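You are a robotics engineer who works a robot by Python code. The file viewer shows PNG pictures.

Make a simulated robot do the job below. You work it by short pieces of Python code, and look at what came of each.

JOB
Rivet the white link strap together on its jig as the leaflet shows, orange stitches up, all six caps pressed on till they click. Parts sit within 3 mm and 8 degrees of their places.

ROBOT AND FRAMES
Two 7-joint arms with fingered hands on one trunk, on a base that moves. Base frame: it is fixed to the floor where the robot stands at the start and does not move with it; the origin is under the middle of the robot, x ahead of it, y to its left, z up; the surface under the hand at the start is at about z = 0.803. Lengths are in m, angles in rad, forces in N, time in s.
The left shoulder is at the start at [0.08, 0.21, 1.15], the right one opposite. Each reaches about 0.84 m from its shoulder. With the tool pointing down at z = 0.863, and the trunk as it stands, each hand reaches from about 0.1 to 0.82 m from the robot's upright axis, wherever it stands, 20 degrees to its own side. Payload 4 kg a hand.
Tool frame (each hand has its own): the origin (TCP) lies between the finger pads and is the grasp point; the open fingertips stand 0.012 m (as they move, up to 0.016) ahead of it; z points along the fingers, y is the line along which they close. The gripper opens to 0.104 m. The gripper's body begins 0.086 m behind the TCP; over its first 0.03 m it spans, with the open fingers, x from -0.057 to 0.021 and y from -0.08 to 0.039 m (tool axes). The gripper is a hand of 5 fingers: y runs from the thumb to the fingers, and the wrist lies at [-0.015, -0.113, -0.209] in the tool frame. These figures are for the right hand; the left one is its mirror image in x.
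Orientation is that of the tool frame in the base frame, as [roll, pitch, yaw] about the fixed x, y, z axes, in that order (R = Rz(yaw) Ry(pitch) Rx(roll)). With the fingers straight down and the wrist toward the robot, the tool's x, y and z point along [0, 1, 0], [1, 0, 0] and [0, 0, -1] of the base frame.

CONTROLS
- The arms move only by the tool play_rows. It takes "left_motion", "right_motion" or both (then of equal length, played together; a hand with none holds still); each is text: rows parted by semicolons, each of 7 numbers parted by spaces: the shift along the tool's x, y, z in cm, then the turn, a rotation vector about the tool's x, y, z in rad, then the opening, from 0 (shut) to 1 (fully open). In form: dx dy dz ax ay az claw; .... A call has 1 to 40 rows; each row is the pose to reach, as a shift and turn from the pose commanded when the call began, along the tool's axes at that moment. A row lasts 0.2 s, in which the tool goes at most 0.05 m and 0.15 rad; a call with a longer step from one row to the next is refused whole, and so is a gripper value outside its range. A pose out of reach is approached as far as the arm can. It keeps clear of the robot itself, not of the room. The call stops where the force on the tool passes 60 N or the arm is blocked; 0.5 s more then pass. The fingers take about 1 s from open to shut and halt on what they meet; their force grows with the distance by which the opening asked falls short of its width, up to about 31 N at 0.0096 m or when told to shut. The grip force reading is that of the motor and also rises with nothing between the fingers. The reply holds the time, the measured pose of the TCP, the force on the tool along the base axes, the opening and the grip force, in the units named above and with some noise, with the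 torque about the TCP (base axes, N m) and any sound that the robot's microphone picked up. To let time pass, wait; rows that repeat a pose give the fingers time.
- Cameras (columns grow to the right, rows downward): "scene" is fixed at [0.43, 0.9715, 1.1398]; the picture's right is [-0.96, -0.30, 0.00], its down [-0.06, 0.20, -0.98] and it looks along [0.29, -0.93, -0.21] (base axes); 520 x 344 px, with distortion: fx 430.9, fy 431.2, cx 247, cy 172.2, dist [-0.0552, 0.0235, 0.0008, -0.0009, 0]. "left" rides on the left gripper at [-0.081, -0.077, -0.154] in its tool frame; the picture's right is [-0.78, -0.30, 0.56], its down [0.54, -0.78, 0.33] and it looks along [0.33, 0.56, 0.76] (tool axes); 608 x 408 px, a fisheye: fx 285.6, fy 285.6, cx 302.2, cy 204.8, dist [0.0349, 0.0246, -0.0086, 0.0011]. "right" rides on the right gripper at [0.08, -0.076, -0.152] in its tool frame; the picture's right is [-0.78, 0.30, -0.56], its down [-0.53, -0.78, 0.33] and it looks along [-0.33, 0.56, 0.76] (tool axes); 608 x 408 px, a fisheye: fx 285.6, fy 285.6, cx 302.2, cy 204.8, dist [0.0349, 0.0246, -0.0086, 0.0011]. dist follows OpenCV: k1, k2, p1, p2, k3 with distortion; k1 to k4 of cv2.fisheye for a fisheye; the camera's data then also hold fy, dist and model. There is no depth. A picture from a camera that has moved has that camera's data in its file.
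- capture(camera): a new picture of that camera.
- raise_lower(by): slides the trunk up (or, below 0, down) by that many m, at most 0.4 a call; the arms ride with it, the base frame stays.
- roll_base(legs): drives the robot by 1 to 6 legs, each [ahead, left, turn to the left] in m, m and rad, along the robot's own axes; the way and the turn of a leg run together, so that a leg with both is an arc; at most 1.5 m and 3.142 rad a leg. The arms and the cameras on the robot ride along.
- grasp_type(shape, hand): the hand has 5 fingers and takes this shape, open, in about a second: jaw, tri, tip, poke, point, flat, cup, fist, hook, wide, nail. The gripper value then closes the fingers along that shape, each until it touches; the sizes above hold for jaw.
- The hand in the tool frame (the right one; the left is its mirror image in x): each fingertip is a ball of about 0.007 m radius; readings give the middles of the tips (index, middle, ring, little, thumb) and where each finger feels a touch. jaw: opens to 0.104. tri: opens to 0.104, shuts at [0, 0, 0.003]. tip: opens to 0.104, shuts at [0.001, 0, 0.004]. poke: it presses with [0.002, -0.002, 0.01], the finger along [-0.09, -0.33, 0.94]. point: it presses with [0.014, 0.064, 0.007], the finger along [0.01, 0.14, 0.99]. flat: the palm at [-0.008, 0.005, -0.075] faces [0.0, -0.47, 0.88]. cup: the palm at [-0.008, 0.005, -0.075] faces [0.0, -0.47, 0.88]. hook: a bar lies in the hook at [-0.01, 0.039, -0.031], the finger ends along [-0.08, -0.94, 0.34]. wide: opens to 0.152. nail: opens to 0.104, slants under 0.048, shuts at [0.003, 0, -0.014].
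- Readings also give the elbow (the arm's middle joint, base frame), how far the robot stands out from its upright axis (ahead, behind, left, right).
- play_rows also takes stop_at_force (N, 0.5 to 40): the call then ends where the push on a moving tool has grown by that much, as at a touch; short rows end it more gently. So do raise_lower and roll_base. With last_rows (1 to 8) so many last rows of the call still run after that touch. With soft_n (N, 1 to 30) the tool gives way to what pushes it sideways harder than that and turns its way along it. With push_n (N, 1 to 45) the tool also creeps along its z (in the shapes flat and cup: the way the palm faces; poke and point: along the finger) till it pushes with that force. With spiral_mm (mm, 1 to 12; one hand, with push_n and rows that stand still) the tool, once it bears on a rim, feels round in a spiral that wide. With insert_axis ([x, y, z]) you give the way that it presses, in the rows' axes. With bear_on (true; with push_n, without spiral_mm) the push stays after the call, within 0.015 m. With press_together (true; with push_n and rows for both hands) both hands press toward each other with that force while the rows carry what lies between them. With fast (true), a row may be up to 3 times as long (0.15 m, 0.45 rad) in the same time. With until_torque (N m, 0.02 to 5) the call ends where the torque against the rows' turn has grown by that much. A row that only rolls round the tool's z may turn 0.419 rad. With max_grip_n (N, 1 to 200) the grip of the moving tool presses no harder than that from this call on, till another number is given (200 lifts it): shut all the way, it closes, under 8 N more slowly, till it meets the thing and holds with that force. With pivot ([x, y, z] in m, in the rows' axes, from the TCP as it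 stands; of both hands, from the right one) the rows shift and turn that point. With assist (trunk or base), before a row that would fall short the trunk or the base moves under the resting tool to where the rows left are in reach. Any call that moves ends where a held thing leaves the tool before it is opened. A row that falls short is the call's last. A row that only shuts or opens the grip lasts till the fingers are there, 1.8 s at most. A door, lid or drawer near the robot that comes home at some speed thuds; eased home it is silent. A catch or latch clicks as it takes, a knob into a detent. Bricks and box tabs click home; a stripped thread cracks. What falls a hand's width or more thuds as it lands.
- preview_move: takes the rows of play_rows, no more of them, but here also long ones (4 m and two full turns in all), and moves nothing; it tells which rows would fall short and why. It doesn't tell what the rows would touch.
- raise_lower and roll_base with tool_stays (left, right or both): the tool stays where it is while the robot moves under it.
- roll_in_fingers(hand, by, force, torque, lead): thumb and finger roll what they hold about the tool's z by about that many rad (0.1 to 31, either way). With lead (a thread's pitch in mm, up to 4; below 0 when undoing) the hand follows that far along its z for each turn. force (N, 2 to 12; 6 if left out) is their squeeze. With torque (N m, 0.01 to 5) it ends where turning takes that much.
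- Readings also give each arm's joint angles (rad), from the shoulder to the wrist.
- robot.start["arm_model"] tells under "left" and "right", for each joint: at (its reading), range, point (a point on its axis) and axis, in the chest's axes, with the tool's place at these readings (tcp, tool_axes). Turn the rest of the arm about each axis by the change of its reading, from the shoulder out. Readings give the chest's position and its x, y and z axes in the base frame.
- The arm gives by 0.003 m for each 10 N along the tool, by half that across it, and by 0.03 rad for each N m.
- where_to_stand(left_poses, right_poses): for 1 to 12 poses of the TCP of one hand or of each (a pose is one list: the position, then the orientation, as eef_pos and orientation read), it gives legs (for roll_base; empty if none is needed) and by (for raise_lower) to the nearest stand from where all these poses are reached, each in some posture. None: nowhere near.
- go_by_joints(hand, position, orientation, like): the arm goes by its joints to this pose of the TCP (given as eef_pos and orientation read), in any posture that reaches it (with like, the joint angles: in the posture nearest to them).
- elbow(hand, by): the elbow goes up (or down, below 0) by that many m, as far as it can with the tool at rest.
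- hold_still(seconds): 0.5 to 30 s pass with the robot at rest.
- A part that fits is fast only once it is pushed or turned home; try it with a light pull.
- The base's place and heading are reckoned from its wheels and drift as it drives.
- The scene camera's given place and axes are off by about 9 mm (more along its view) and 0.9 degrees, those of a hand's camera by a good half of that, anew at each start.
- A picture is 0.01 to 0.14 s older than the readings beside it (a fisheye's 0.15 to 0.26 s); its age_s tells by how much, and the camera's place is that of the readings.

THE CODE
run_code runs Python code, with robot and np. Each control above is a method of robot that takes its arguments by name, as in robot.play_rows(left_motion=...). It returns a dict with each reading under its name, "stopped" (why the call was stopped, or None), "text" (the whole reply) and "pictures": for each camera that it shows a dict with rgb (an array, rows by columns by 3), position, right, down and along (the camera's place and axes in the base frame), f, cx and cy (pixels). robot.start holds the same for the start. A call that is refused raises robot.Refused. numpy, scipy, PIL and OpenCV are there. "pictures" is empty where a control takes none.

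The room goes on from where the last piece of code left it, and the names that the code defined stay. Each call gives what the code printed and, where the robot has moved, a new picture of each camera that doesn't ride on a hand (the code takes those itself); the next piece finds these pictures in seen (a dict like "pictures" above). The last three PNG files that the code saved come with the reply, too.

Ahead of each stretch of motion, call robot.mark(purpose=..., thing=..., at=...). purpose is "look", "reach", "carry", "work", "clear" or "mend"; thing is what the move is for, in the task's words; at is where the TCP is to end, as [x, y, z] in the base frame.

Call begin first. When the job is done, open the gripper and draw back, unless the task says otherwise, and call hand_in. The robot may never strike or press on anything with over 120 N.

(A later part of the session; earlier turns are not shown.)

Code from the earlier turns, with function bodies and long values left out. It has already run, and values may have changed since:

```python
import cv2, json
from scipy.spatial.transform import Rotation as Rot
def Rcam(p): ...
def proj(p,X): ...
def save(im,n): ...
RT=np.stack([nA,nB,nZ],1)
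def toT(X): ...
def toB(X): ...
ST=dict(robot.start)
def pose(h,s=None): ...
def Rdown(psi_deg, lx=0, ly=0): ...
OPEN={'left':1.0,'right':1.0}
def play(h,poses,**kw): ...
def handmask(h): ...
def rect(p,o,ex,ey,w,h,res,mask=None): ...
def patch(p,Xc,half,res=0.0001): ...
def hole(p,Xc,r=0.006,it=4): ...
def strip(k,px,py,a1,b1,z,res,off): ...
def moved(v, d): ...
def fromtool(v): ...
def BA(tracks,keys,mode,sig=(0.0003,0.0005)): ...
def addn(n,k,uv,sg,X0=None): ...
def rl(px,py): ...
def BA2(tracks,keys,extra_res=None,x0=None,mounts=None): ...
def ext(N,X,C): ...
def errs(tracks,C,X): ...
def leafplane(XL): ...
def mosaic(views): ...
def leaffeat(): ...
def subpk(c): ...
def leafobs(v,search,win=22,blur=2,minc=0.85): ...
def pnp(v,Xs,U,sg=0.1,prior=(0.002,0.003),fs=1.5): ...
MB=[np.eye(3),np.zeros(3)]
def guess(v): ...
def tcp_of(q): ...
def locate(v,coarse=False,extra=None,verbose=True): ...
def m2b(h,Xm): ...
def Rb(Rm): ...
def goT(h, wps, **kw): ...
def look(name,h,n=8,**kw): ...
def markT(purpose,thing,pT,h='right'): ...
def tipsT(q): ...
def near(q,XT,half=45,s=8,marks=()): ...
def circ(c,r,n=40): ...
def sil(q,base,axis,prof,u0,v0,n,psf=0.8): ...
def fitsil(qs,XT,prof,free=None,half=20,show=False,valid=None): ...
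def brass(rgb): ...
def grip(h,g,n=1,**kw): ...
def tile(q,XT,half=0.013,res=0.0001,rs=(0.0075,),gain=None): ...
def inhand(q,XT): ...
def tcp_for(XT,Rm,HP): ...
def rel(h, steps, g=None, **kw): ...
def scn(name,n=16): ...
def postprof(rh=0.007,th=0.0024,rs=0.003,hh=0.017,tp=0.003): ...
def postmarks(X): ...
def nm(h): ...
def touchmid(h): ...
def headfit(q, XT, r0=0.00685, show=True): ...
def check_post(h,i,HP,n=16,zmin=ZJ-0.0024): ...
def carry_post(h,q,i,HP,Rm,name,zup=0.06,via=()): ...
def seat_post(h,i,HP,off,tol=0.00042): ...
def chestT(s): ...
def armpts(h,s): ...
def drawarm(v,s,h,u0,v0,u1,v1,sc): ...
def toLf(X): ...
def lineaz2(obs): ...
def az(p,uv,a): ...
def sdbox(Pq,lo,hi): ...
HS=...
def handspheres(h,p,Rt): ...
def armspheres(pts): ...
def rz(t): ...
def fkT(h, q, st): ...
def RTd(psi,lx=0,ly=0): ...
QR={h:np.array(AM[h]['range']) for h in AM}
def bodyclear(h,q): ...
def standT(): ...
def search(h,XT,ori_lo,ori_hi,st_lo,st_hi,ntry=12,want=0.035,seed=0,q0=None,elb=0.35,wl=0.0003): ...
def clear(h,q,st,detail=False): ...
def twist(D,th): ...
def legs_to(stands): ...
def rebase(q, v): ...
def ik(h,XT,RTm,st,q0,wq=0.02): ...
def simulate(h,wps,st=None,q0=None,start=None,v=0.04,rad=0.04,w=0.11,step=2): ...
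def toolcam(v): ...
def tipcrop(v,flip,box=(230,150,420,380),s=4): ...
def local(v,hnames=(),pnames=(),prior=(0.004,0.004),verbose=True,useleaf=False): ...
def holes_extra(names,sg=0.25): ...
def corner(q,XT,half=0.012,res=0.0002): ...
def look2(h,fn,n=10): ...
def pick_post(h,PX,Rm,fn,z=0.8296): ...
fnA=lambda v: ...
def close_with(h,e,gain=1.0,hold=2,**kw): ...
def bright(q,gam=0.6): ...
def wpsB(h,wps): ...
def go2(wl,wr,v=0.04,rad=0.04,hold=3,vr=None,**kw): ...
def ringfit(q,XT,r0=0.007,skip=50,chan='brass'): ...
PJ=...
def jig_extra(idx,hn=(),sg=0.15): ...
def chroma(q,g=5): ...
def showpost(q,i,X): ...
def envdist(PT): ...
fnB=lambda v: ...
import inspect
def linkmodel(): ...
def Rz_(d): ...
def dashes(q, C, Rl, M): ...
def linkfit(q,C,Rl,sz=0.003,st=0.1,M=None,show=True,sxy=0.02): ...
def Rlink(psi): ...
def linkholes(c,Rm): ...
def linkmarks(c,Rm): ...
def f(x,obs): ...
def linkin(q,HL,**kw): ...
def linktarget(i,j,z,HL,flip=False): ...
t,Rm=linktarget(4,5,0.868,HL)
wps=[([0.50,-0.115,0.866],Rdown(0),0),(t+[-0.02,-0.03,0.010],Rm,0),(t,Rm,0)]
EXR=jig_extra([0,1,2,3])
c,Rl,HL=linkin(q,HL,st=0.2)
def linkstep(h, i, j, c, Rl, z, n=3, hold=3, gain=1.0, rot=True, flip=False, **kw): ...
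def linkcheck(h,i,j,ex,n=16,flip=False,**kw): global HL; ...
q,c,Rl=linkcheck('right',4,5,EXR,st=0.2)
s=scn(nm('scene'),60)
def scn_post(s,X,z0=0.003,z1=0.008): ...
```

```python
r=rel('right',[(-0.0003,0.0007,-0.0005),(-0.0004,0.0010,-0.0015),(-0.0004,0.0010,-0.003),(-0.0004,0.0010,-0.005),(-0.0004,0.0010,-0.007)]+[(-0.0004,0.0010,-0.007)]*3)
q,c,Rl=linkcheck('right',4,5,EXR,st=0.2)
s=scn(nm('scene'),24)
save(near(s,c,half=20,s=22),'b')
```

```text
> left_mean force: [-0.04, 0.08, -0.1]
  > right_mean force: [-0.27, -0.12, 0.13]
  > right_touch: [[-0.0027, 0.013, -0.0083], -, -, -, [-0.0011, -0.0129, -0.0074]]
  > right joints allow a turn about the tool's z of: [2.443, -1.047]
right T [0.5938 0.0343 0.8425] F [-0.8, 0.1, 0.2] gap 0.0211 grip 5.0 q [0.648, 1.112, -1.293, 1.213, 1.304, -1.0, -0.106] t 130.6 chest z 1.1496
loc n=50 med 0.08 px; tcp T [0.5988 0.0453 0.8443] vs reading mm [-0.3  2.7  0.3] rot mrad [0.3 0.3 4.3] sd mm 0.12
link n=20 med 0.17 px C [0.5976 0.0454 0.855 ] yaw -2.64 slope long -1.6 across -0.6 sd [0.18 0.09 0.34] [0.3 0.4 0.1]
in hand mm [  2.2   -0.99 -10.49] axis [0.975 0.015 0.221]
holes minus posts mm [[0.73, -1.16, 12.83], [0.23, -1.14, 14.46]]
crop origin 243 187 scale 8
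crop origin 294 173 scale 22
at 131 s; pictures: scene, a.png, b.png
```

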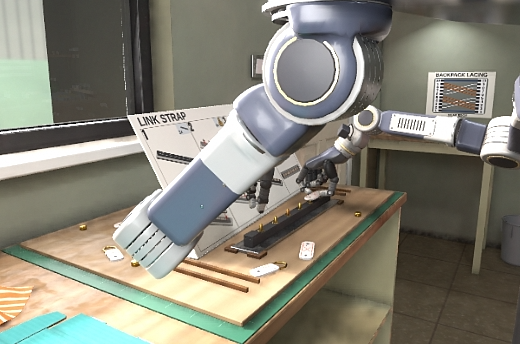

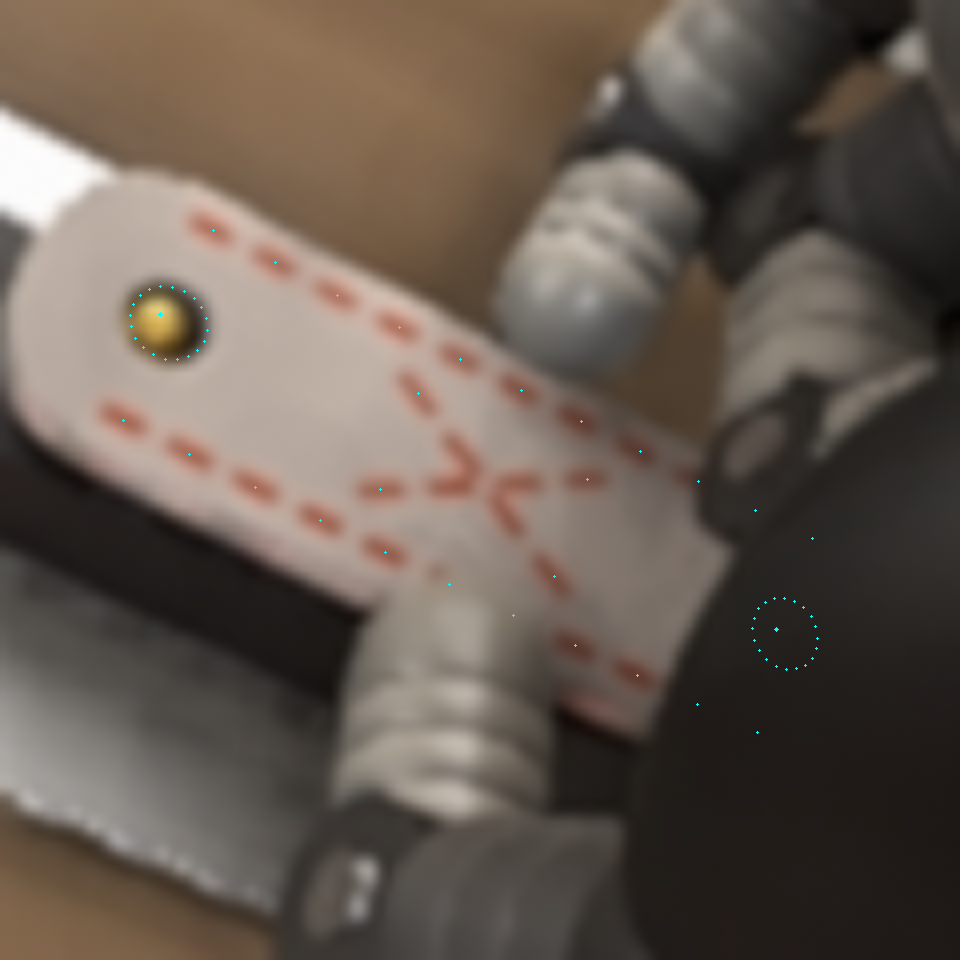

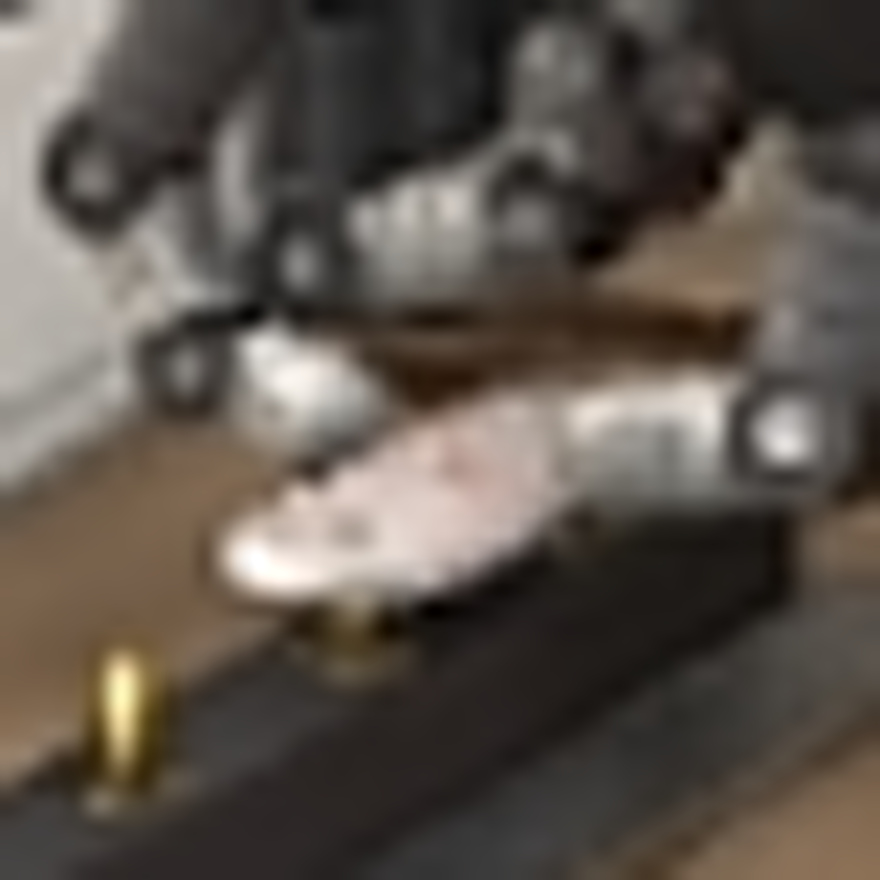

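```python
r=rel('right',[(-0.0002,0.0004,-0.0015),(-0.0004,0.0007,-0.004),(-0.0004,0.0007,-0.0065),(-0.0004,0.0007,-0.0085)]+[(-0.0004,0.0007,-0.009)]*3)
q,c,Rl=linkcheck('right',4,5,EXR,st=0.2)
s=scn(nm('scene'),24)
save(near(s,c,half=20,s=22),'b')
```

```text
> left_mean force: [-0.06, 0.29, 0.01]
  > right_mean force: [0.31, 0.02, -0.34]
  > right_touch: [[-0.0021, 0.0125, -0.0082], -, -, -, [-0.0015, -0.0133, -0.0069]]
  > right joints allow a turn about the tool's z of: [2.443, -1.047]
right T [0.5927 0.0362 0.8358] F [1.0, -0.1, 0.3] gap 0.0211 grip 5.0 q [0.651, 1.108, -1.319, 1.21, 1.312, -0.974, -0.108] t 132.1 chest z 1.1498
loc n=50 med 0.07 px; tcp T [0.5984 0.0467 0.8364] vs reading mm [ 0.4  2.2 -0.9] rot mrad [0.2 0.8 3.9] sd mm 0.11
link n=19 med 0.16 px C [0.5973 0.0468 0.8468] yaw -2.62 slope long -1.4 across -0.5 sd [0.19 0.09 0.33] [0.4 0.4 0.1]
in hand mm [  2.1   -0.86 -10.22] axis [0.976 0.015 0.218]
holes minus posts mm [[0.45, 0.2, 4.65], [-0.04, 0.21, 6.1]]
crop origin 243 187 scale 8
crop origin 294 176 scale 22
at 132 s; pictures: scene, a.png, b.png
```

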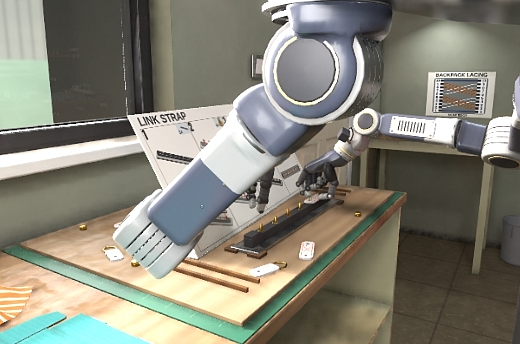

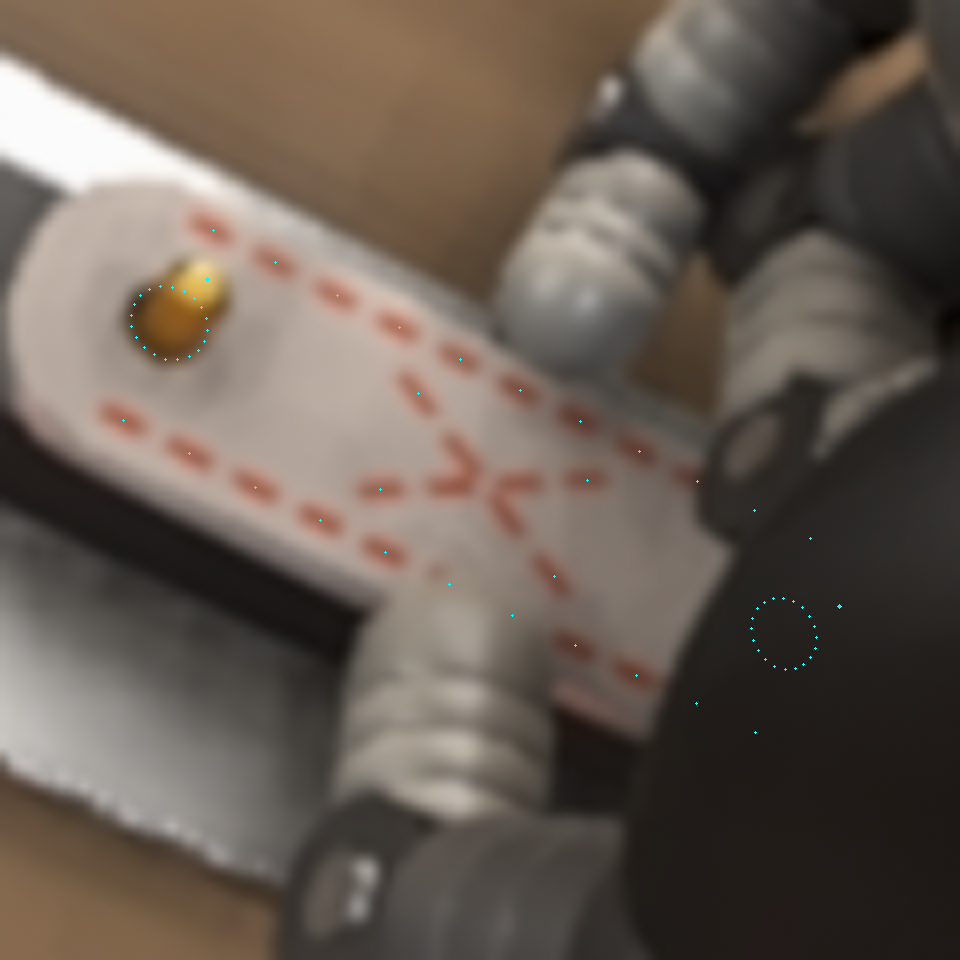

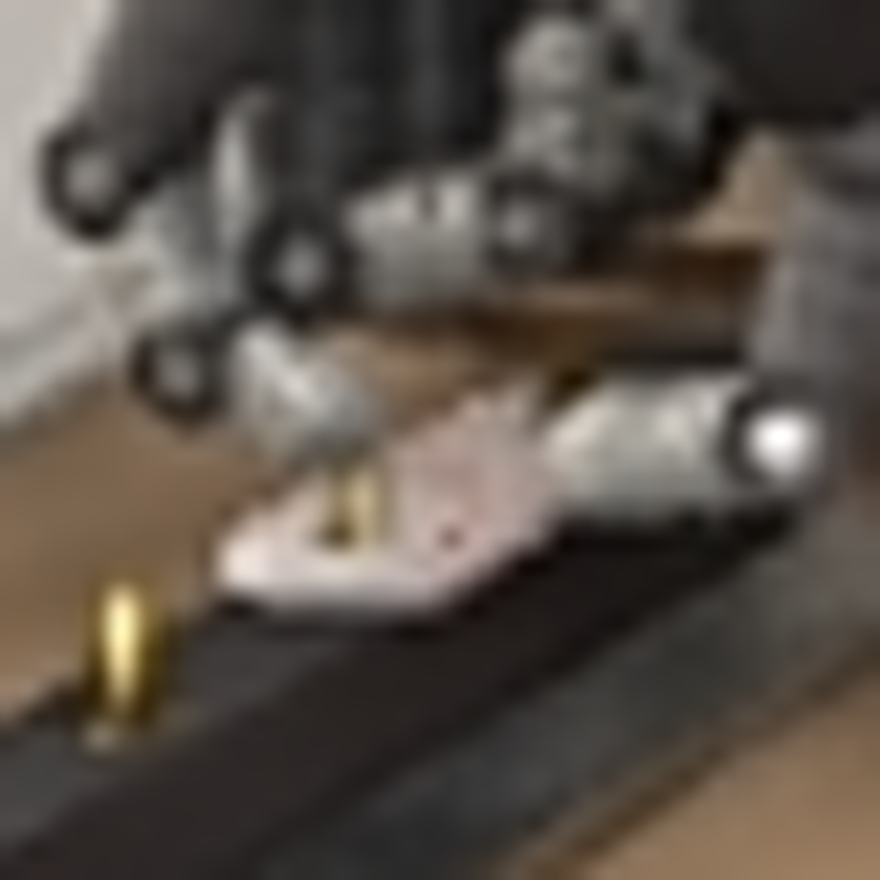

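```python
print(HS, standT(), QR)
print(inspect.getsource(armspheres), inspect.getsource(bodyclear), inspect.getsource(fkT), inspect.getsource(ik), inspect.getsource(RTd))
LB1=np.array([0.9365,0.359,0.807])
import time; t0=time.time()
for h in ['left','right']:
    print(h,'free stand')
    x=search(h,LB1,[-6,-8,-40],[8,8,40],[0.0,0.3,np.radians(-60),0.8],[0.183,1.1,np.radians(90),1.4],ntry=8)
print(time.time()-t0)
```

```text
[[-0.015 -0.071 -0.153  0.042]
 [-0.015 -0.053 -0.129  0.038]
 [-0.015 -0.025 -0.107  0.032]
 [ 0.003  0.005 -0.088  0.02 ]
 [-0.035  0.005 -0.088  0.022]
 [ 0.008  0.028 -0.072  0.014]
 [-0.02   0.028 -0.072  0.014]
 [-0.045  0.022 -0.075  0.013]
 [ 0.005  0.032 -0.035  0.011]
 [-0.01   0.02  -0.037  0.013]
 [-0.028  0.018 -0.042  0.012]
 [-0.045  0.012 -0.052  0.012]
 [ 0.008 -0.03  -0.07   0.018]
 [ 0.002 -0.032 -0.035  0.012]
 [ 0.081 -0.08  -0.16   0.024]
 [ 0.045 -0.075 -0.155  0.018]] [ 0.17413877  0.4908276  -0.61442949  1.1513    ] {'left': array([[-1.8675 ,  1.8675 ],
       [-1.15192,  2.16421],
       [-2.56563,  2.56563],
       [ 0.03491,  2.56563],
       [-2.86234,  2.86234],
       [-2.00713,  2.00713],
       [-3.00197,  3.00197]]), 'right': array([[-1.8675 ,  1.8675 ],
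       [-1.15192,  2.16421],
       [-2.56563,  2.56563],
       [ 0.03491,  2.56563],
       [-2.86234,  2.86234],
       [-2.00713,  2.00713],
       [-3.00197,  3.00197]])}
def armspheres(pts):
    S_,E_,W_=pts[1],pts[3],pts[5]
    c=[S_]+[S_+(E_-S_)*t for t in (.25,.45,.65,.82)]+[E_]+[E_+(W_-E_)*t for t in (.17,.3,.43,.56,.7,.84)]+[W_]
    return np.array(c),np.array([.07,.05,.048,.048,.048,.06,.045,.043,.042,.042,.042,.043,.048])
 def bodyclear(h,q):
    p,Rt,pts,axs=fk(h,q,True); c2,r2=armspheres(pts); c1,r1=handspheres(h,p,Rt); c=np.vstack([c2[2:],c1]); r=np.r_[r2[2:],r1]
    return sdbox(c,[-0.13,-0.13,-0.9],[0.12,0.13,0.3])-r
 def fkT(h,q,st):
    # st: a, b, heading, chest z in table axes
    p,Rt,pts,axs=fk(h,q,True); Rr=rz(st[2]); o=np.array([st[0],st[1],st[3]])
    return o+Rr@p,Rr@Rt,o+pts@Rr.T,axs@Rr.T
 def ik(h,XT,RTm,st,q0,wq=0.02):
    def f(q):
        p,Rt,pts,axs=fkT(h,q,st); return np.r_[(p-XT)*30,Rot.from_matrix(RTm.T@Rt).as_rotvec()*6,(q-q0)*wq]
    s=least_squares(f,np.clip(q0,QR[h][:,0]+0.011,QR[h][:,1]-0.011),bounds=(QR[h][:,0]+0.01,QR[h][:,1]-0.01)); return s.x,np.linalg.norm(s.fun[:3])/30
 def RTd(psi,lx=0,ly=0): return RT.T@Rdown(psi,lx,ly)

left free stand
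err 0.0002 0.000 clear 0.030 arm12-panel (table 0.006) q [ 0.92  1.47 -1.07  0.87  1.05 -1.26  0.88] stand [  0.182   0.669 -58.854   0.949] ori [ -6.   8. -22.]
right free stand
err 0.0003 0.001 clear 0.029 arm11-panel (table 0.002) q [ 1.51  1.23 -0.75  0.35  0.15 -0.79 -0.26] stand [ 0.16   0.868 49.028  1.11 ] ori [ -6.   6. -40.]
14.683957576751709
at 132 s; pictures: none, as the robot has not moved
```

```python
st=standT()
for psi in (0,-8,-15,-22):
    print('psi',psi)
    x=search('left',LB1,[psi,-1.5,-40],[psi,1.5,10],[st[0],st[1],st[2],0.8],[st[0],st[1],st[2],1.3],ntry=4)
    x=search('left',LB1,[psi,-1.5,-40],[psi,1.5,10],[0.0,0.3,np.radians(-90),0.8],[0.183,1.1,np.radians(30),1.3],ntry=5)
print('flipped / right hand')
for h in ('left','right'):
    x=search(h,LB1,[165,-1.5,-45],[195,1.5,45],[0.0,0.3,np.radians(-90),0.8],[0.183,1.2,np.radians(90),1.4],ntry=5)
```

```text
psi 0
err 0.0004 0.001 clear 0.020 arm12-panel (table -0.001) q [ 0.88  1.56 -1.32  1.1   1.31 -0.98  1.04] stand [  0.174   0.491 -35.204   0.917] ori [  0.   2. -33.]
err 0.0004 0.001 clear 0.018 arm12-panel (table -0.000) q [ 0.64  1.27 -1.04  0.89  0.75 -0.99  1.17] stand [  0.179   0.678 -46.966   1.007] ori [  0.   2. -32.]
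psi -8
err 0.0003 0.000 clear 0.027 arm12-panel (table 0.004) q [ 0.82  1.58 -1.27  0.98  1.38 -1.06  0.78] stand [  0.174   0.491 -35.204   0.912] ori [ -8.   2. -28.]
err 0.0003 0.000 clear 0.025 arm12-panel (table 0.005) q [ 0.65  1.29 -0.98  0.85  0.83 -1.06  0.9 ] stand [  0.18    0.662 -47.208   1.002] ori [ -8.   2. -27.]
psi -15
err 0.0002 0.000 clear 0.032 arm12-panel (table 0.007) q [ 0.77  1.59 -1.22  0.89  1.4  -1.13  0.57] stand [  0.174   0.491 -35.204   0.911] ori [-15.   2. -23.]
err 0.0002 0.000 clear 0.030 arm12-panel (table 0.008) q [ 0.77  1.27 -0.94  0.9   0.86 -1.12  0.71] stand [  0.182   0.652 -51.41    1.011] ori [-15.   2. -22.]
psi -22
err 0.0001 0.000 clear 0.033 arm11-panel (table 0.010) q [ 0.74  1.56 -1.18  0.85  1.38 -1.15  0.4 ] stand [  0.174   0.491 -35.204   0.92 ] ori [-22.   0. -19.]
err 0.0001 0.000 clear 0.034 hand14-rib (table 0.011) q [ 0.69  1.34 -0.9   0.79  0.91 -1.16  0.52] stand [  0.181   0.651 -49.828   0.99 ] ori [-22.   2. -18.]
flipped / right hand
err 0.0061 0.035 clear -0.000 arm12-sill (table 0.001) q [ 1.35  1.45 -0.85  0.35  1.79 -1.93 -2.76] stand [  0.183   0.523 -69.653   0.969] ori [195.   2.  45.]
err 0.0037 0.020 clear -0.001 arm12-sill (table -0.015) q [ 1.07  1.48  1.01  0.35 -1.96 -1.92  2.76] stand [ 0.183  0.543 69.717  0.948] ori [195.   2.  45.]
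at 132 s; pictures: none, as the robot has not moved
```

```python
for cz in (1.15,1.10,1.05,1.0):
    for psi in (-10,-16):
        print(cz,psi,end=' '); x=search('left',LB1+[0,0,0.001],[psi,0,-24],[psi,0,0],[st[0],st[1],st[2],cz],[st[0],st[1],st[2],cz],ntry=3,elb=0.15)
print('right at LF and jig for lower trunk')
for cz in (1.15,1.05,1.0):
    for P_,psi in (([0.5038,0.306,0.807],19.9),([0.5995,0.166,0.835],-2)):
        print(cz,end=' '); x=search('right',np.array(P_),[psi,0,0],[psi,0,0],[st[0],st[1],st[2],cz],[st[0],st[1],st[2],cz],ntry=2,q0=np.array(ST['right_joint angles']))
print('left at jig')
for cz in (1.15,1.05,1.0):
    print(cz,end=' '); x=search('left',np.array([0.6023,0.285,0.835]),[-12,0,-23],[-12,0,-23],[st[0],st[1],st[2],cz],[st[0],st[1],st[2],cz],ntry=2,q0=np.array(ST['left_joint angles']))
```

```text
1.15 -10 err 0.0003 0.002 clear 0.015 arm11-panel (table 0.008) q [ 0.78  1.19 -1.48  0.87  1.18 -0.64  0.7 ] stand [  0.174   0.491 -35.204   1.15 ] ori [-10.   0. -24.]
1.15 -16 err 0.0002 0.000 clear 0.026 arm11-panel (table 0.008) q [ 0.77  1.2  -1.46  0.8   1.36 -0.65  0.44] stand [  0.174   0.491 -35.204   1.15 ] ori [-16.   0. -24.]
1.1 -10 err 0.0003 0.001 clear 0.018 arm11-panel (table 0.008) q [ 0.81  1.25 -1.42  0.95  1.16 -0.76  0.74] stand [  0.174   0.491 -35.204   1.1  ] ori [-10.   0. -24.]
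1.1 -16 err 0.0002 0.000 clear 0.029 arm11-panel (table 0.008) q [ 0.8   1.26 -1.39  0.89  1.31 -0.76  0.51] stand [  0.174   0.491 -35.204   1.1  ] ori [-16.   0. -24.]
1.05 -10 err 0.0002 0.001 clear 0.020 arm12-panel (table 0.008) q [ 0.82  1.32 -1.34  1.    1.16 -0.87  0.75] stand [  0.174   0.491 -35.204   1.05 ] ori [-10.   0. -24.]
1.05 -16 err 0.0002 0.000 clear 0.032 arm11-panel (table 0.008) q [ 0.81  1.32 -1.31  0.94  1.28 -0.87  0.54] stand [  0.174   0.491 -35.204   1.05 ] ori [-16.   0. -24.]
1.0 -10 err 0.0002 0.001 clear 0.020 arm12-panel (table 0.008) q [ 0.81  1.38 -1.25  1.02  1.16 -0.99  0.75] stand [  0.174   0.491 -35.204   1.   ] ori [-10.   0. -24.]
1.0 -16 err 0.0002 0.000 clear 0.032 arm12-panel (table 0.008) q [ 0.8   1.37 -1.21  0.96  1.25 -0.99  0.56] stand [  0.174   0.491 -35.204   1.   ] ori [-16.   0. -24.]
right at LF and jig for lower trunk
1.15 err 0.0000 0.000 clear 0.119 hand8-rib (table 0.015) q [ 0.56  0.9  -1.67  1.9   0.66 -1.1   0.41] stand [  0.174   0.491 -35.204   1.15 ] ori [20.  0.  0.]
1.15 err 0.0003 0.000 clear 0.056 hand8-panel (table 0.043) q [ 0.5   1.1  -1.47  1.54  0.81 -1.06  0.48] stand [  0.174   0.491 -35.204   1.15 ] ori [-2.  0.  0.]
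1.05 err 0.0000 0.000 clear 0.119 hand8-rib (table 0.015) q [ 0.47  1.27 -1.52  2.01  0.98 -1.19  0.58] stand [  0.174   0.491 -35.204   1.05 ] ori [20.  0.  0.]
1.05 err 0.0003 0.000 clear 0.056 hand8-panel (table 0.043) q [ 0.43  1.18 -1.19  1.61  0.9  -1.35  0.43] stand [  0.174   0.491 -35.204   1.05 ] ori [-2.  0.  0.]
1.0 err 0.0000 0.000 clear 0.119 hand8-rib (table 0.015) q [ 0.4   1.22 -1.27  2.01  1.04 -1.42  0.51] stand [  0.174   0.491 -35.204   1.   ] ori [20.  0.  0.]
1.0 err 0.0003 0.000 clear 0.056 hand8-panel (table 0.043) q [ 0.39  1.28 -1.1   1.6   0.97 -1.45  0.43] stand [  0.174   0.491 -35.204   1.   ] ori [-2.  0.  0.]
left at jig
1.15 err 0.0004 0.000 clear 0.042 arm5-table (table 0.036) q [ 0.86  0.68 -1.6   1.99  0.14 -1.4   1.5 ] stand [  0.174   0.491 -35.204   1.15 ] ori [-12.   0. -23.]
1.05 err 0.0004 0.000 clear 0.035 arm5-table (table 0.035) q [ 0.7   1.09 -1.41  2.09  0.52 -1.61  1.69] stand [  0.174   0.491 -35.204   1.05 ] ori [-12.   0. -23.]
1.0 err 0.0004 0.000 clear 0.035 arm5-table (table 0.035) q [ 0.65  1.28 -1.3   2.1   0.73 -1.67  1.74] stand [  0.174   0.491 -35.204   1.   ] ori [-12.   0. -23.]
at 132 s; pictures: none, as the robot has not moved
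```

```python
markT('clear','lower link',[0.595,0.05,0.866],'right')
r=rel('right',[(0,0,-0.0005,0.2),(0,0,-0.0005,0.38),(0,0,0.0,0.38),(0,0,0.006,0.38),(0,0.001,0.015,0.38),(-0.002,0.002,0.026,0.38)],max_grip_n=8)
s=scn(nm('scene'),24)
save(near(s,c,half=20,s=22),'b')
q=look(nm('right'),'right',8,extra=EXR); save(near(q,c,half=60,s=8),'a')
cF=np.array([0.5038,0.3078,0.818]); RmF=Rdown(19.87); NAIL={'right':np.array([0.001,-0.0004,-0.0142]),'left':np.array([-0.001,-0.0004,-0.0142])}
tF=tcp_for([cF[0],cF[1],0.8138+0.007+0.006],RmF,NAIL['right'])
wr=[([0.56,0.09,0.885],Rdown(3),0.38),(tF+[0,-0.02,0.05],RmF,0.37),(tF,RmF,0.37)]
wl=[([0.63,0.53,0.91],Rdown(-38),0.17),([0.80,0.60,0.905],Rdown(-45),0.17)]
simulate('right',wr); simulate('left',wl,rad=0.08)
```

```text
> right joints allow a turn about the tool's z of: [2.443, -1.222]
right T [0.5905 0.038  0.8621] F [0.2, 0.1, -0.1] gap 0.0398 grip 0.1 q [0.661, 1.145, -1.295, 1.258, 1.312, -1.023, -0.061] t 134.4 chest z 1.1498
crop origin 294 176 scale 22
loc n=55 med 0.06 px; tcp T [0.5963 0.0495 0.8618] vs reading mm [ 0.6  3.2 -1.8] rot mrad [ 0.  -0.2  5.1] sd mm 0.13
crop origin 233 197 scale 8
0 [0.591 0.051 0.868] e 0.0000 0.089 hand8-panel (table 0.075) [ 0.67  1.15 -1.31  1.29  1.29 -1.03 -0.04]
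2 [0.564 0.089 0.881] e 0.0000 0.115 hand8-panel (table 0.089) [ 0.72  1.18 -1.39  1.56  1.11 -1.09  0.13]
4 [0.541 0.159 0.877] e 0.0000 0.129 hand8-panel (table 0.085) [ 0.71  1.14 -1.45  1.75  1.03 -1.12  0.23]
6 [0.52  0.234 0.869] e 0.0000 0.139 hand8-panel (table 0.077) [ 0.65  1.09 -1.52  1.89  0.93 -1.15  0.33]
8 [0.505 0.295 0.841] e 0.0000 0.136 hand8-rib (table 0.049) [ 0.56  1.01 -1.62  1.94  0.77 -1.13  0.43]
10 [0.505 0.307 0.813] e 0.0000 0.121 hand8-rib (table 0.021) [ 0.55  0.94 -1.68  1.91  0.68 -1.09  0.45]
0 [0.609 0.332 0.9  ] e 0.0000 0.068 arm5-table (table 0.068) [ 0.68  0.82 -1.28  2.08  0.34 -1.79  0.96]
2 [0.615 0.391 0.903] e 0.0000 0.058 arm5-table (table 0.058) [ 0.97  0.77 -1.34  2.22  0.41 -1.75  0.79]
4 [0.624 0.464 0.907] e 0.0000 0.050 arm5-table (table 0.050) [ 1.39  0.72 -1.39  2.33  0.59 -1.67  0.5 ]
6 [0.65  0.523 0.909] e 0.0000 0.052 arm5-table (table 0.052) [ 1.66  0.74 -1.32  2.28  0.82 -1.59  0.2 ]
8 [0.705 0.561 0.908] e 0.0000 0.067 hand8-panel (table 0.067) [ 1.66  0.82 -1.21  2.06  0.98 -1.51 -0.03]
10 [0.773 0.589 0.906] e 0.0000 0.090 arm5-table (table 0.090) [ 1.56  0.93 -1.11  1.77  1.1  -1.43 -0.23]
12 [0.8   0.6   0.905] e 0.0000 0.101 arm5-table (table 0.101) [ 1.51  0.98 -1.08  1.64  1.15 -1.4  -0.32]
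at 134 s; pictures: scene, b.png, a.png
```

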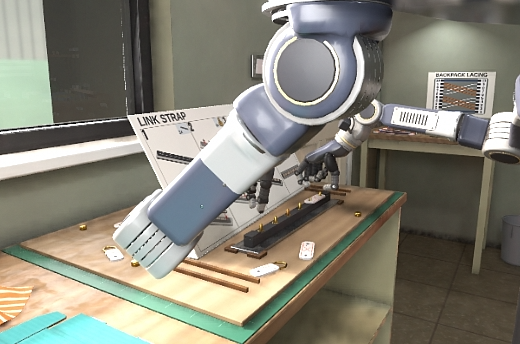

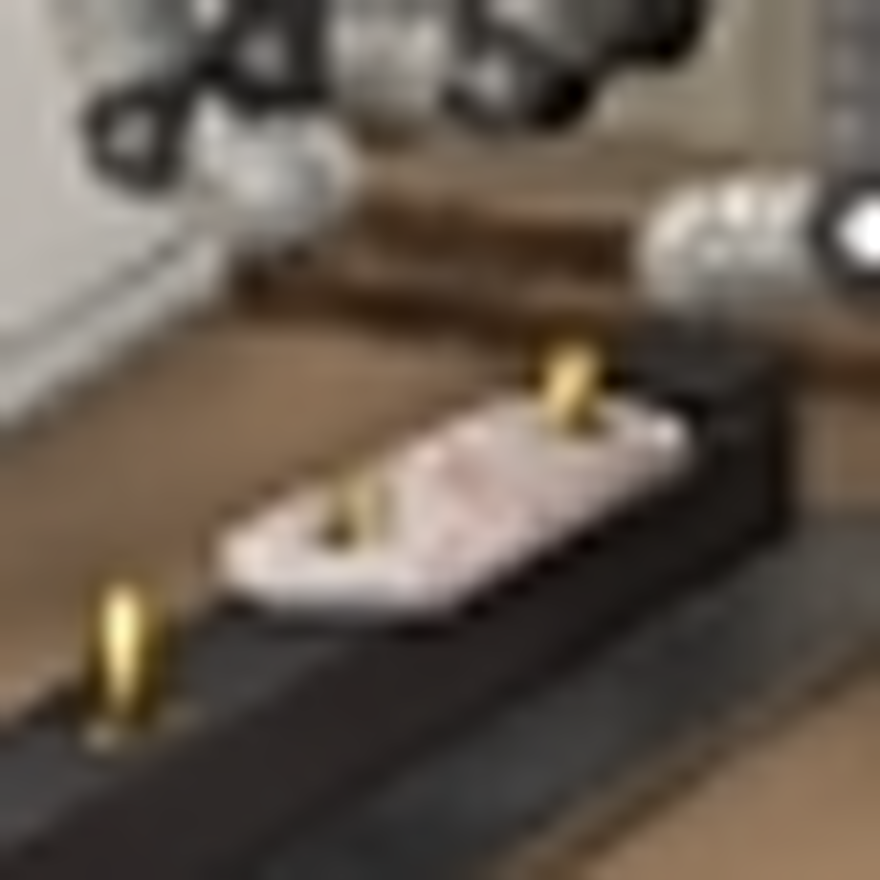

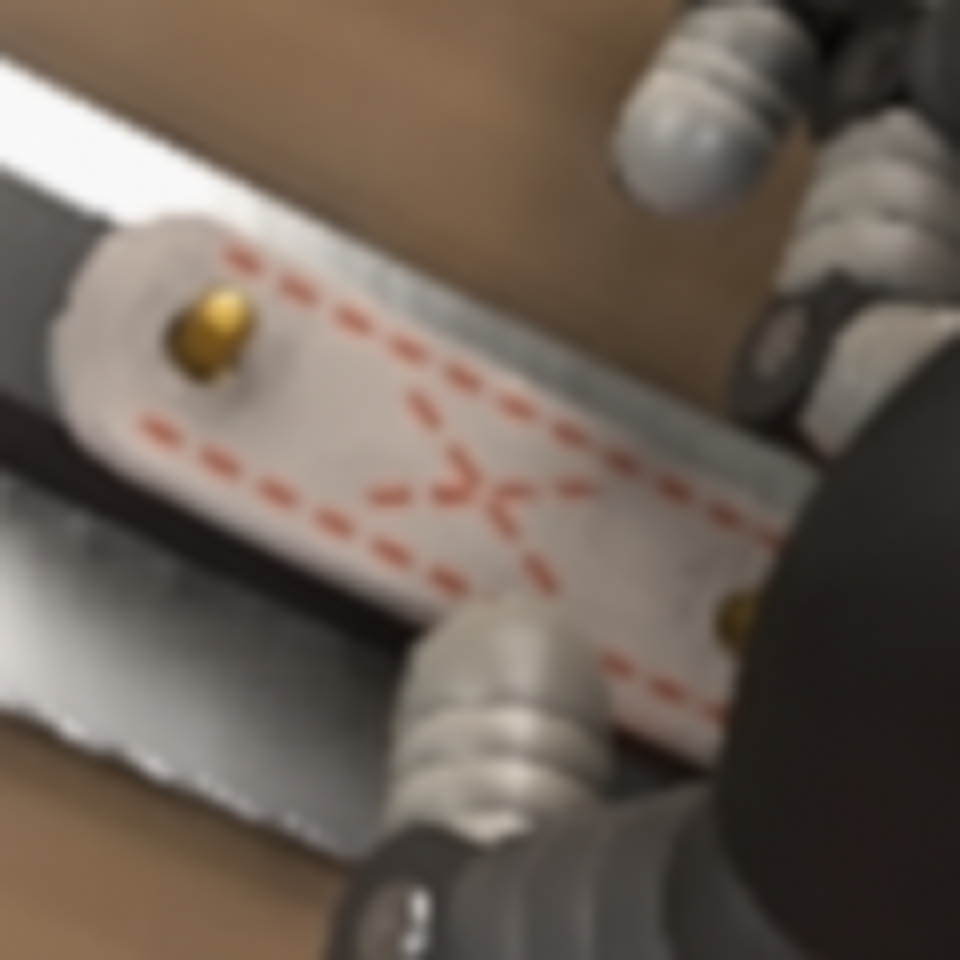

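```python
markT('reach','lower link',tF,'right')
wr[-1]=(tF+[0,0,0.003],RmF,0.37)
r=go2(wl,wr,v=0.04,vr=0.032,rad=0.06,hold=3)
EXR=jig_extra([0,1,2,3])
q=look(nm('right'),'right',16,extra=EXR)
c,Rl=linkfit(q,cF,Rlink(19.87),st=0.01)
print('link in hand',inhand(q,c)*1000, ST['right_fingertips'])
save(near(q,c,half=55,s=8,marks=[tipsT(q)]),'a')
ql=look(nm('left'),'left',12); save(ql['rgb'],'b')
```

```text
> left_mean force: [0.12, -0.22, -0.05]
  > right_mean force: [0.09, -0.02, 0.0]
  > left joints allow a turn about the tool's z of: [2.618, -1.571]
  > right joints allow a turn about the tool's z of: [1.222, -3.316]
left T [0.8012 0.5894 0.9064] F [-0.5, 0.1, -1.2] gap 0.0154 grip 0.1 q [1.518, 0.99, -1.086, 1.653, 1.155, -1.4, -0.291] t 138.5 chest z 1.1482
right T [0.5002 0.296  0.8145] F [-0.5, 0.2, -0.6] gap 0.0398 grip 0.1 q [0.565, 0.969, -1.679, 1.918, 0.709, -1.089, 0.436] t 138.5 chest z 1.1482
loc n=61 med 0.08 px; tcp T [0.5022 0.3034 0.8156] vs reading mm [-0.6  0.1 -0.4] rot mrad [-0.1  2.4  4.3] sd mm 0.22
link n=23 med 0.12 px C [0.5035 0.3075 0.8183] yaw 20.03 slope long 0.2 across -0.1 sd [0.17 0.07 0.25] [0.2 0.2 0.1]
link in hand [ 3.41222242  2.58152046 -2.672961  ] [[0.0011, 0.0266, -0.0141], [-0.0093, -0.0038, -0.0472], [-0.0254, -0.0077, -0.0557], [-0.0356, -0.0081, -0.0621], [0.0018, -0.0278, -0.015]]
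crop origin 242 189 scale 8
loc n=12 med 0.10 px; tcp T [0.796  0.5999 0.9046] vs reading mm [-4.7  0.1 -3.3] rot mrad [-8.  -1.9  2.6] sd mm 0.36
at 138 s; pictures: scene, a.png, b.png
```

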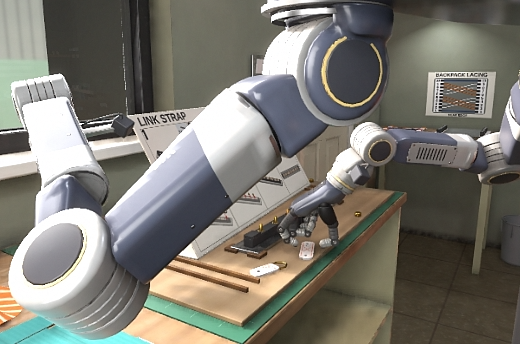

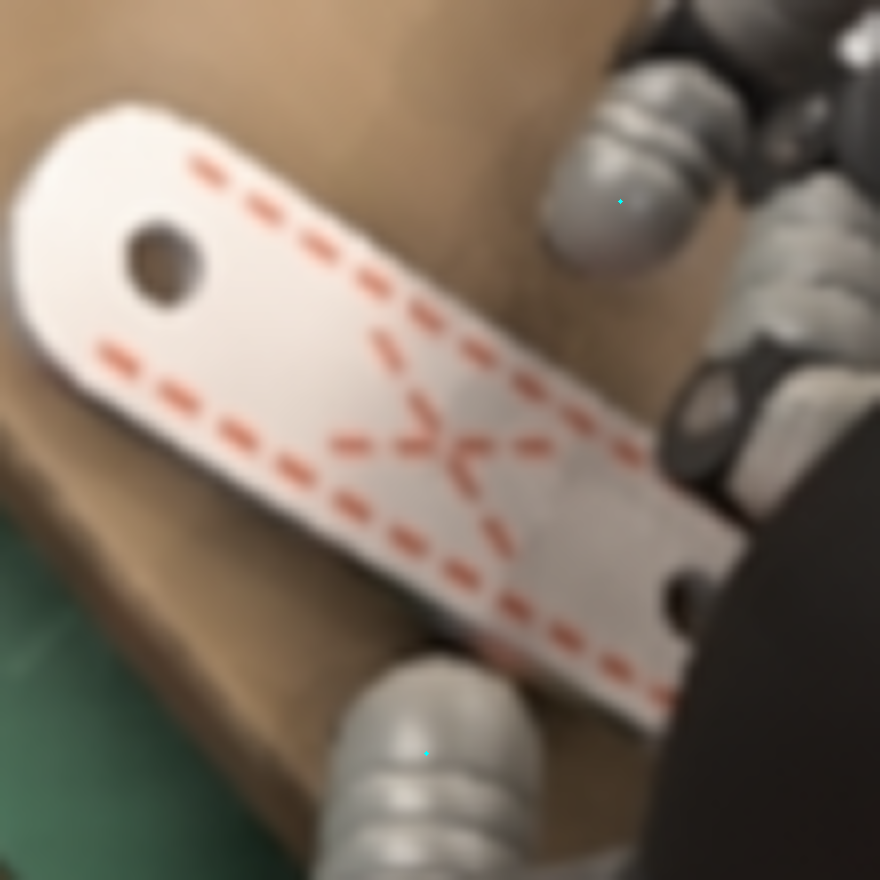

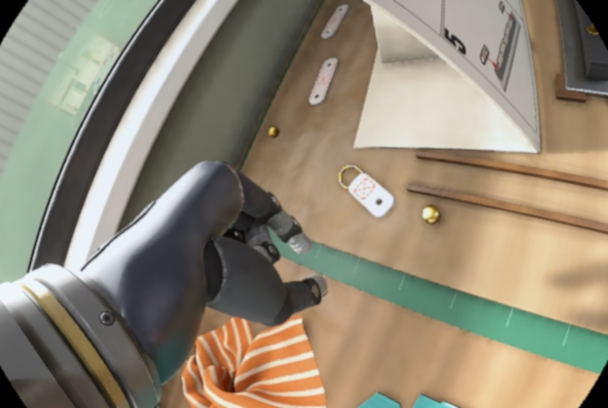

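```python
def nail_down(h,q,c,want,g=0.33,dz=0.0088,n=3):
    # want: where the part's middle should lie in the tool's x,y; dz: its top above the TCP's plane afterwards
    p,Rt=q['tcp']; e=inhand(q,c)-[want[0],want[1],-dz]; d=toT(Rt@e); print('shift mm',(d*1000).round(1))
    rel(h,[(d[0]*min(1,f*1.6),d[1]*min(1,f*1.6),d[2]*f,OPEN[h]+(g-OPEN[h])*(f==1)) for f in np.arange(1,n+1)/n])
    return grip(h,g,n=4,push_n=3)
r=nail_down('right',q,c,(-0.0003,-0.0004))
q=look(nm('right'),'right',10,extra=EXR)
c,Rl=linkfit(q,cF,Rlink(19.87),st=0.01)
print('link in hand',inhand(q,c)*1000, ST['right_fingertips'])
save(near(q,c,half=55,s=8,marks=[tipsT(q)]),'a')
```

```text
shift mm [ 1.5  4.5 -6.1]
  > right joints allow a turn about the tool's z of: [1.396, -3.316]
right T [0.5012 0.3    0.8088] F [0.3, 0.1, 0.2] gap 0.0345 grip 0.1 q [0.555, 0.96, -1.696, 1.909, 0.688, -1.077, 0.452] t 139.6 chest z 1.1507
  > left_mean force: [0.01, 0.06, 0.17]
  > right_mean force: [0.36, -0.04, 0.61]
  > right_touch: [[0.0052, 0.0199, -0.0065], -, -, -, -]
  > right joints allow a turn about the tool's z of: [2.443, -3.316]
right T [0.5026 0.301  0.8054] F [0.4, -0.3, 2.3] gap 0.0345 grip 0.1 q [0.557, 0.951, -1.705, 1.902, 0.675, -1.066, 0.452] t 140.7 chest z 1.1506
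[[0.0023, 0.0237, -0.0139], [0.002, -0.0253, -0.0146]]
loc n=55 med 0.08 px; tcp T [0.5026 0.3083 0.8071] vs reading mm [-2.5 -0.   0.2] rot mrad [0.6 3.  4.8] sd mm 0.24
link n=19 med 0.16 px C [0.5035 0.3075 0.8182] yaw 20.02 slope long 0.2 across -0.2 sd [0.2  0.08 0.28] [0.2 0.3 0.1]
link in hand [ -1.04673536   0.49441002 -11.12394385] [[0.0023, 0.0237, -0.0139], [-0.0093, -0.0038, -0.0472], [-0.0254, -0.0077, -0.0557], [-0.0356, -0.0081, -0.0621], [0.002, -0.0253, -0.0146]]
crop origin 253 192 scale 8
at 141 s; pictures: scene, a.png
```

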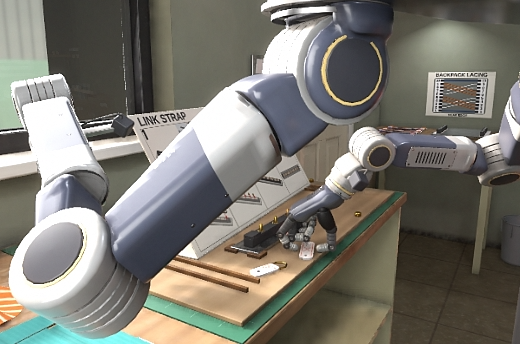

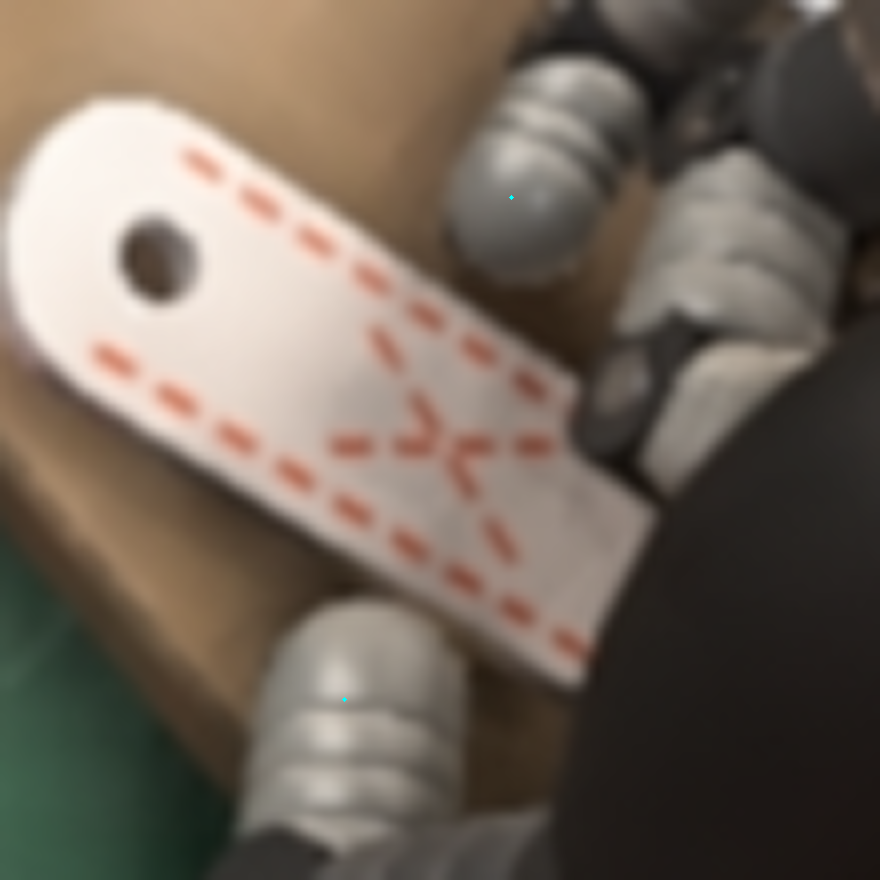

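```python
r=grip('right',0,n=2,push_n=3,max_grip_n=5)
HL=(inhand(q,c),q['tcp'][1].T@RT@Rl)
markT('carry','lower link',[0.5995,0.166,0.836],'right')
if ST['right_finger_gap']>0.015:
    r=rel('right',[(0,0,0.004),(0,0,0.011),(0,0,0.019),(0,0,0.027),(0,0,0.033)]+[(0,0,0.035)]*2)
q=look(nm('right'),'right',12,extra=EXR)
c,Rl,HL=linkin(q,HL,st=0.2)
save(near(q,c,half=55,s=8,marks=linkmarks(c,Rl)),'a')
```

```text
> left_mean force: [0.0, -0.33, -0.11]
  > right_mean force: [-0.01, 0.25, 3.51]
  > right_touch: [[0.0011, 0.013, -0.009], -, -, -, [0.0008, -0.0134, -0.009]]
  > right joints allow a turn about the tool's z of: [2.443, -3.316]
right T [0.5022 0.3004 0.8053] F [-0.9, 0.1, 4.1] gap 0.022 grip 4.9 q [0.559, 0.953, -1.705, 1.901, 0.679, -1.065, 0.449] t 142.2 chest z 1.1506
[[0.0036, 0.0177, -0.0142], [0.0029, -0.0185, -0.0149]]
  > right_touch: [[-0.0011, 0.0124, -0.0082], -, -, -, [-0.0009, -0.0141, -0.0069]]
  > right joints allow a turn about the tool's z of: [1.222, -3.491]
right T [0.5017 0.3024 0.8386] F [-0.6, 1.0, -0.3] gap 0.0209 grip 5.2 q [0.522, 1.009, -1.616, 1.951, 0.749, -1.152, 0.466] t 143.7 chest z 1.1506
loc n=65 med 0.06 px; tcp T [0.5025 0.3098 0.8396] vs reading mm [-1.8  0.1 -0.5] rot mrad [0.4 2.3 5. ] sd mm 0.23
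link n=18 med 0.24 px C [0.5022 0.3085 0.8494] yaw 21.30 slope long -8.1 across -1.9 sd [0.23 0.09 0.35] [0.3 0.5 0.1]
in hand mm [-1.17 -0.79 -9.82] axis [ 0.99  -0.013  0.141]
crop origin 251 194 scale 8
at 144 s; pictures: scene, a.png
```

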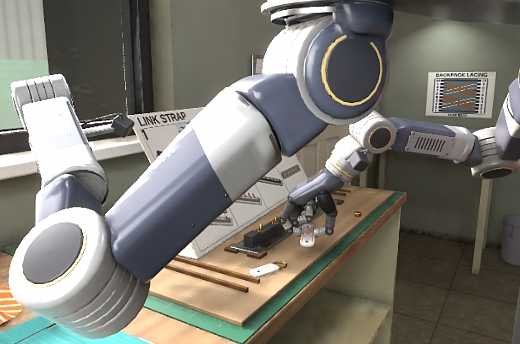

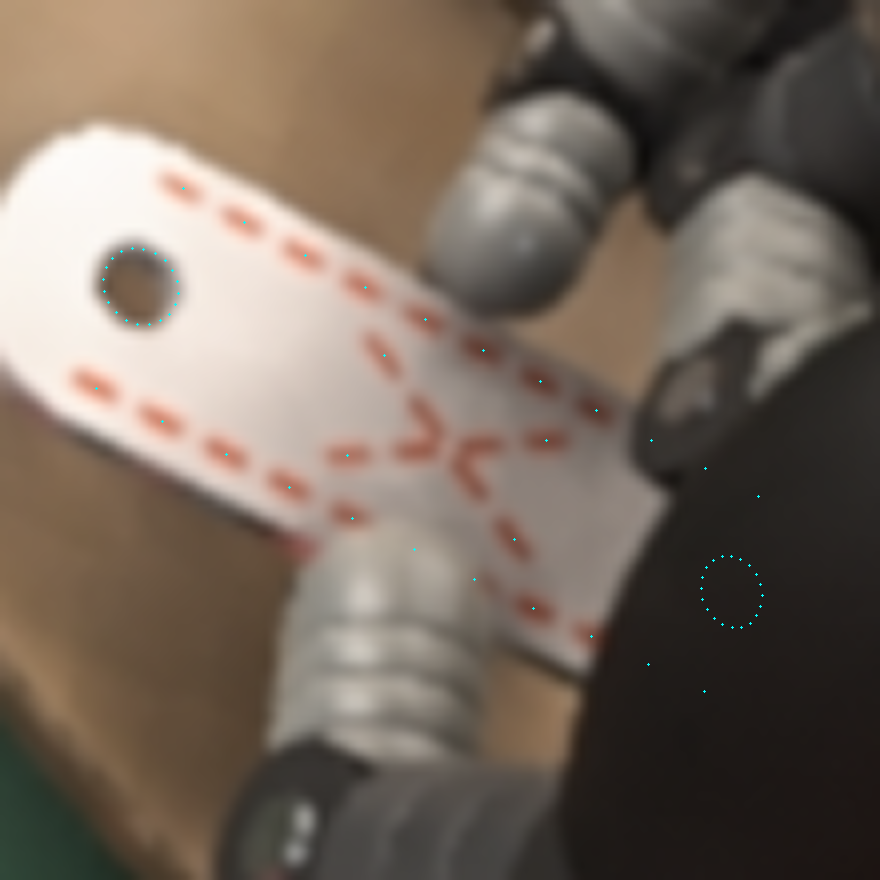

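```python
t,Rm=linktarget(2,3,0.8655,HL); print(t,toT(Rm[:,2]))
wps=[([0.52,0.285,0.868],Rdown(16),0),(t+[-0.015,0.02,0.013],Rm,0),(t,Rm,0)]
r=goT('right',wps,v=0.03,hold=3)
EXR=jig_extra([0,1])
q,c,Rl=linkcheck('right',2,3,EXR,st=0.2)
```

```text
[0.6000752  0.16845817 0.85591753] [-0.03407617  0.14239023 -0.98922386]
  > left_mean force: [0.21, -0.34, 0.0]
  > right_mean force: [0.35, -0.2, -0.1]
  > right_touch: [[-0.0018, 0.0114, -0.0078], -, -, -, [-0.0008, -0.0143, -0.0063]]
  > right joints allow a turn about the tool's z of: [2.618, -1.92]
right T [0.5982 0.1589 0.8564] F [-0.1, 0.0, 0.6] gap 0.0209 grip 4.8 q [0.506, 1.107, -1.358, 1.497, 0.995, -1.114, 0.4] t 146.2 chest z 1.1497
loc n=73 med 0.06 px; tcp T [0.6012 0.1688 0.857 ] vs reading mm [-0.9  1.6 -0.9] rot mrad [-0.7 -0.1  3.3] sd mm 0.08
link n=19 med 0.22 px C [0.6002 0.1667 0.8678] yaw -1.90 slope long -1.3 across 1.4 sd [0.17 0.12 0.39] [0.3 0.5 0.1]
in hand mm [ -0.59  -1.37 -10.88] axis [ 0.986 -0.011  0.164]
holes minus posts mm [[0.51, 0.45, 25.74], [0.86, 1.01, 27.08]]
crop origin 246 189 scale 8
at 146 s; pictures: scene, a.png
```

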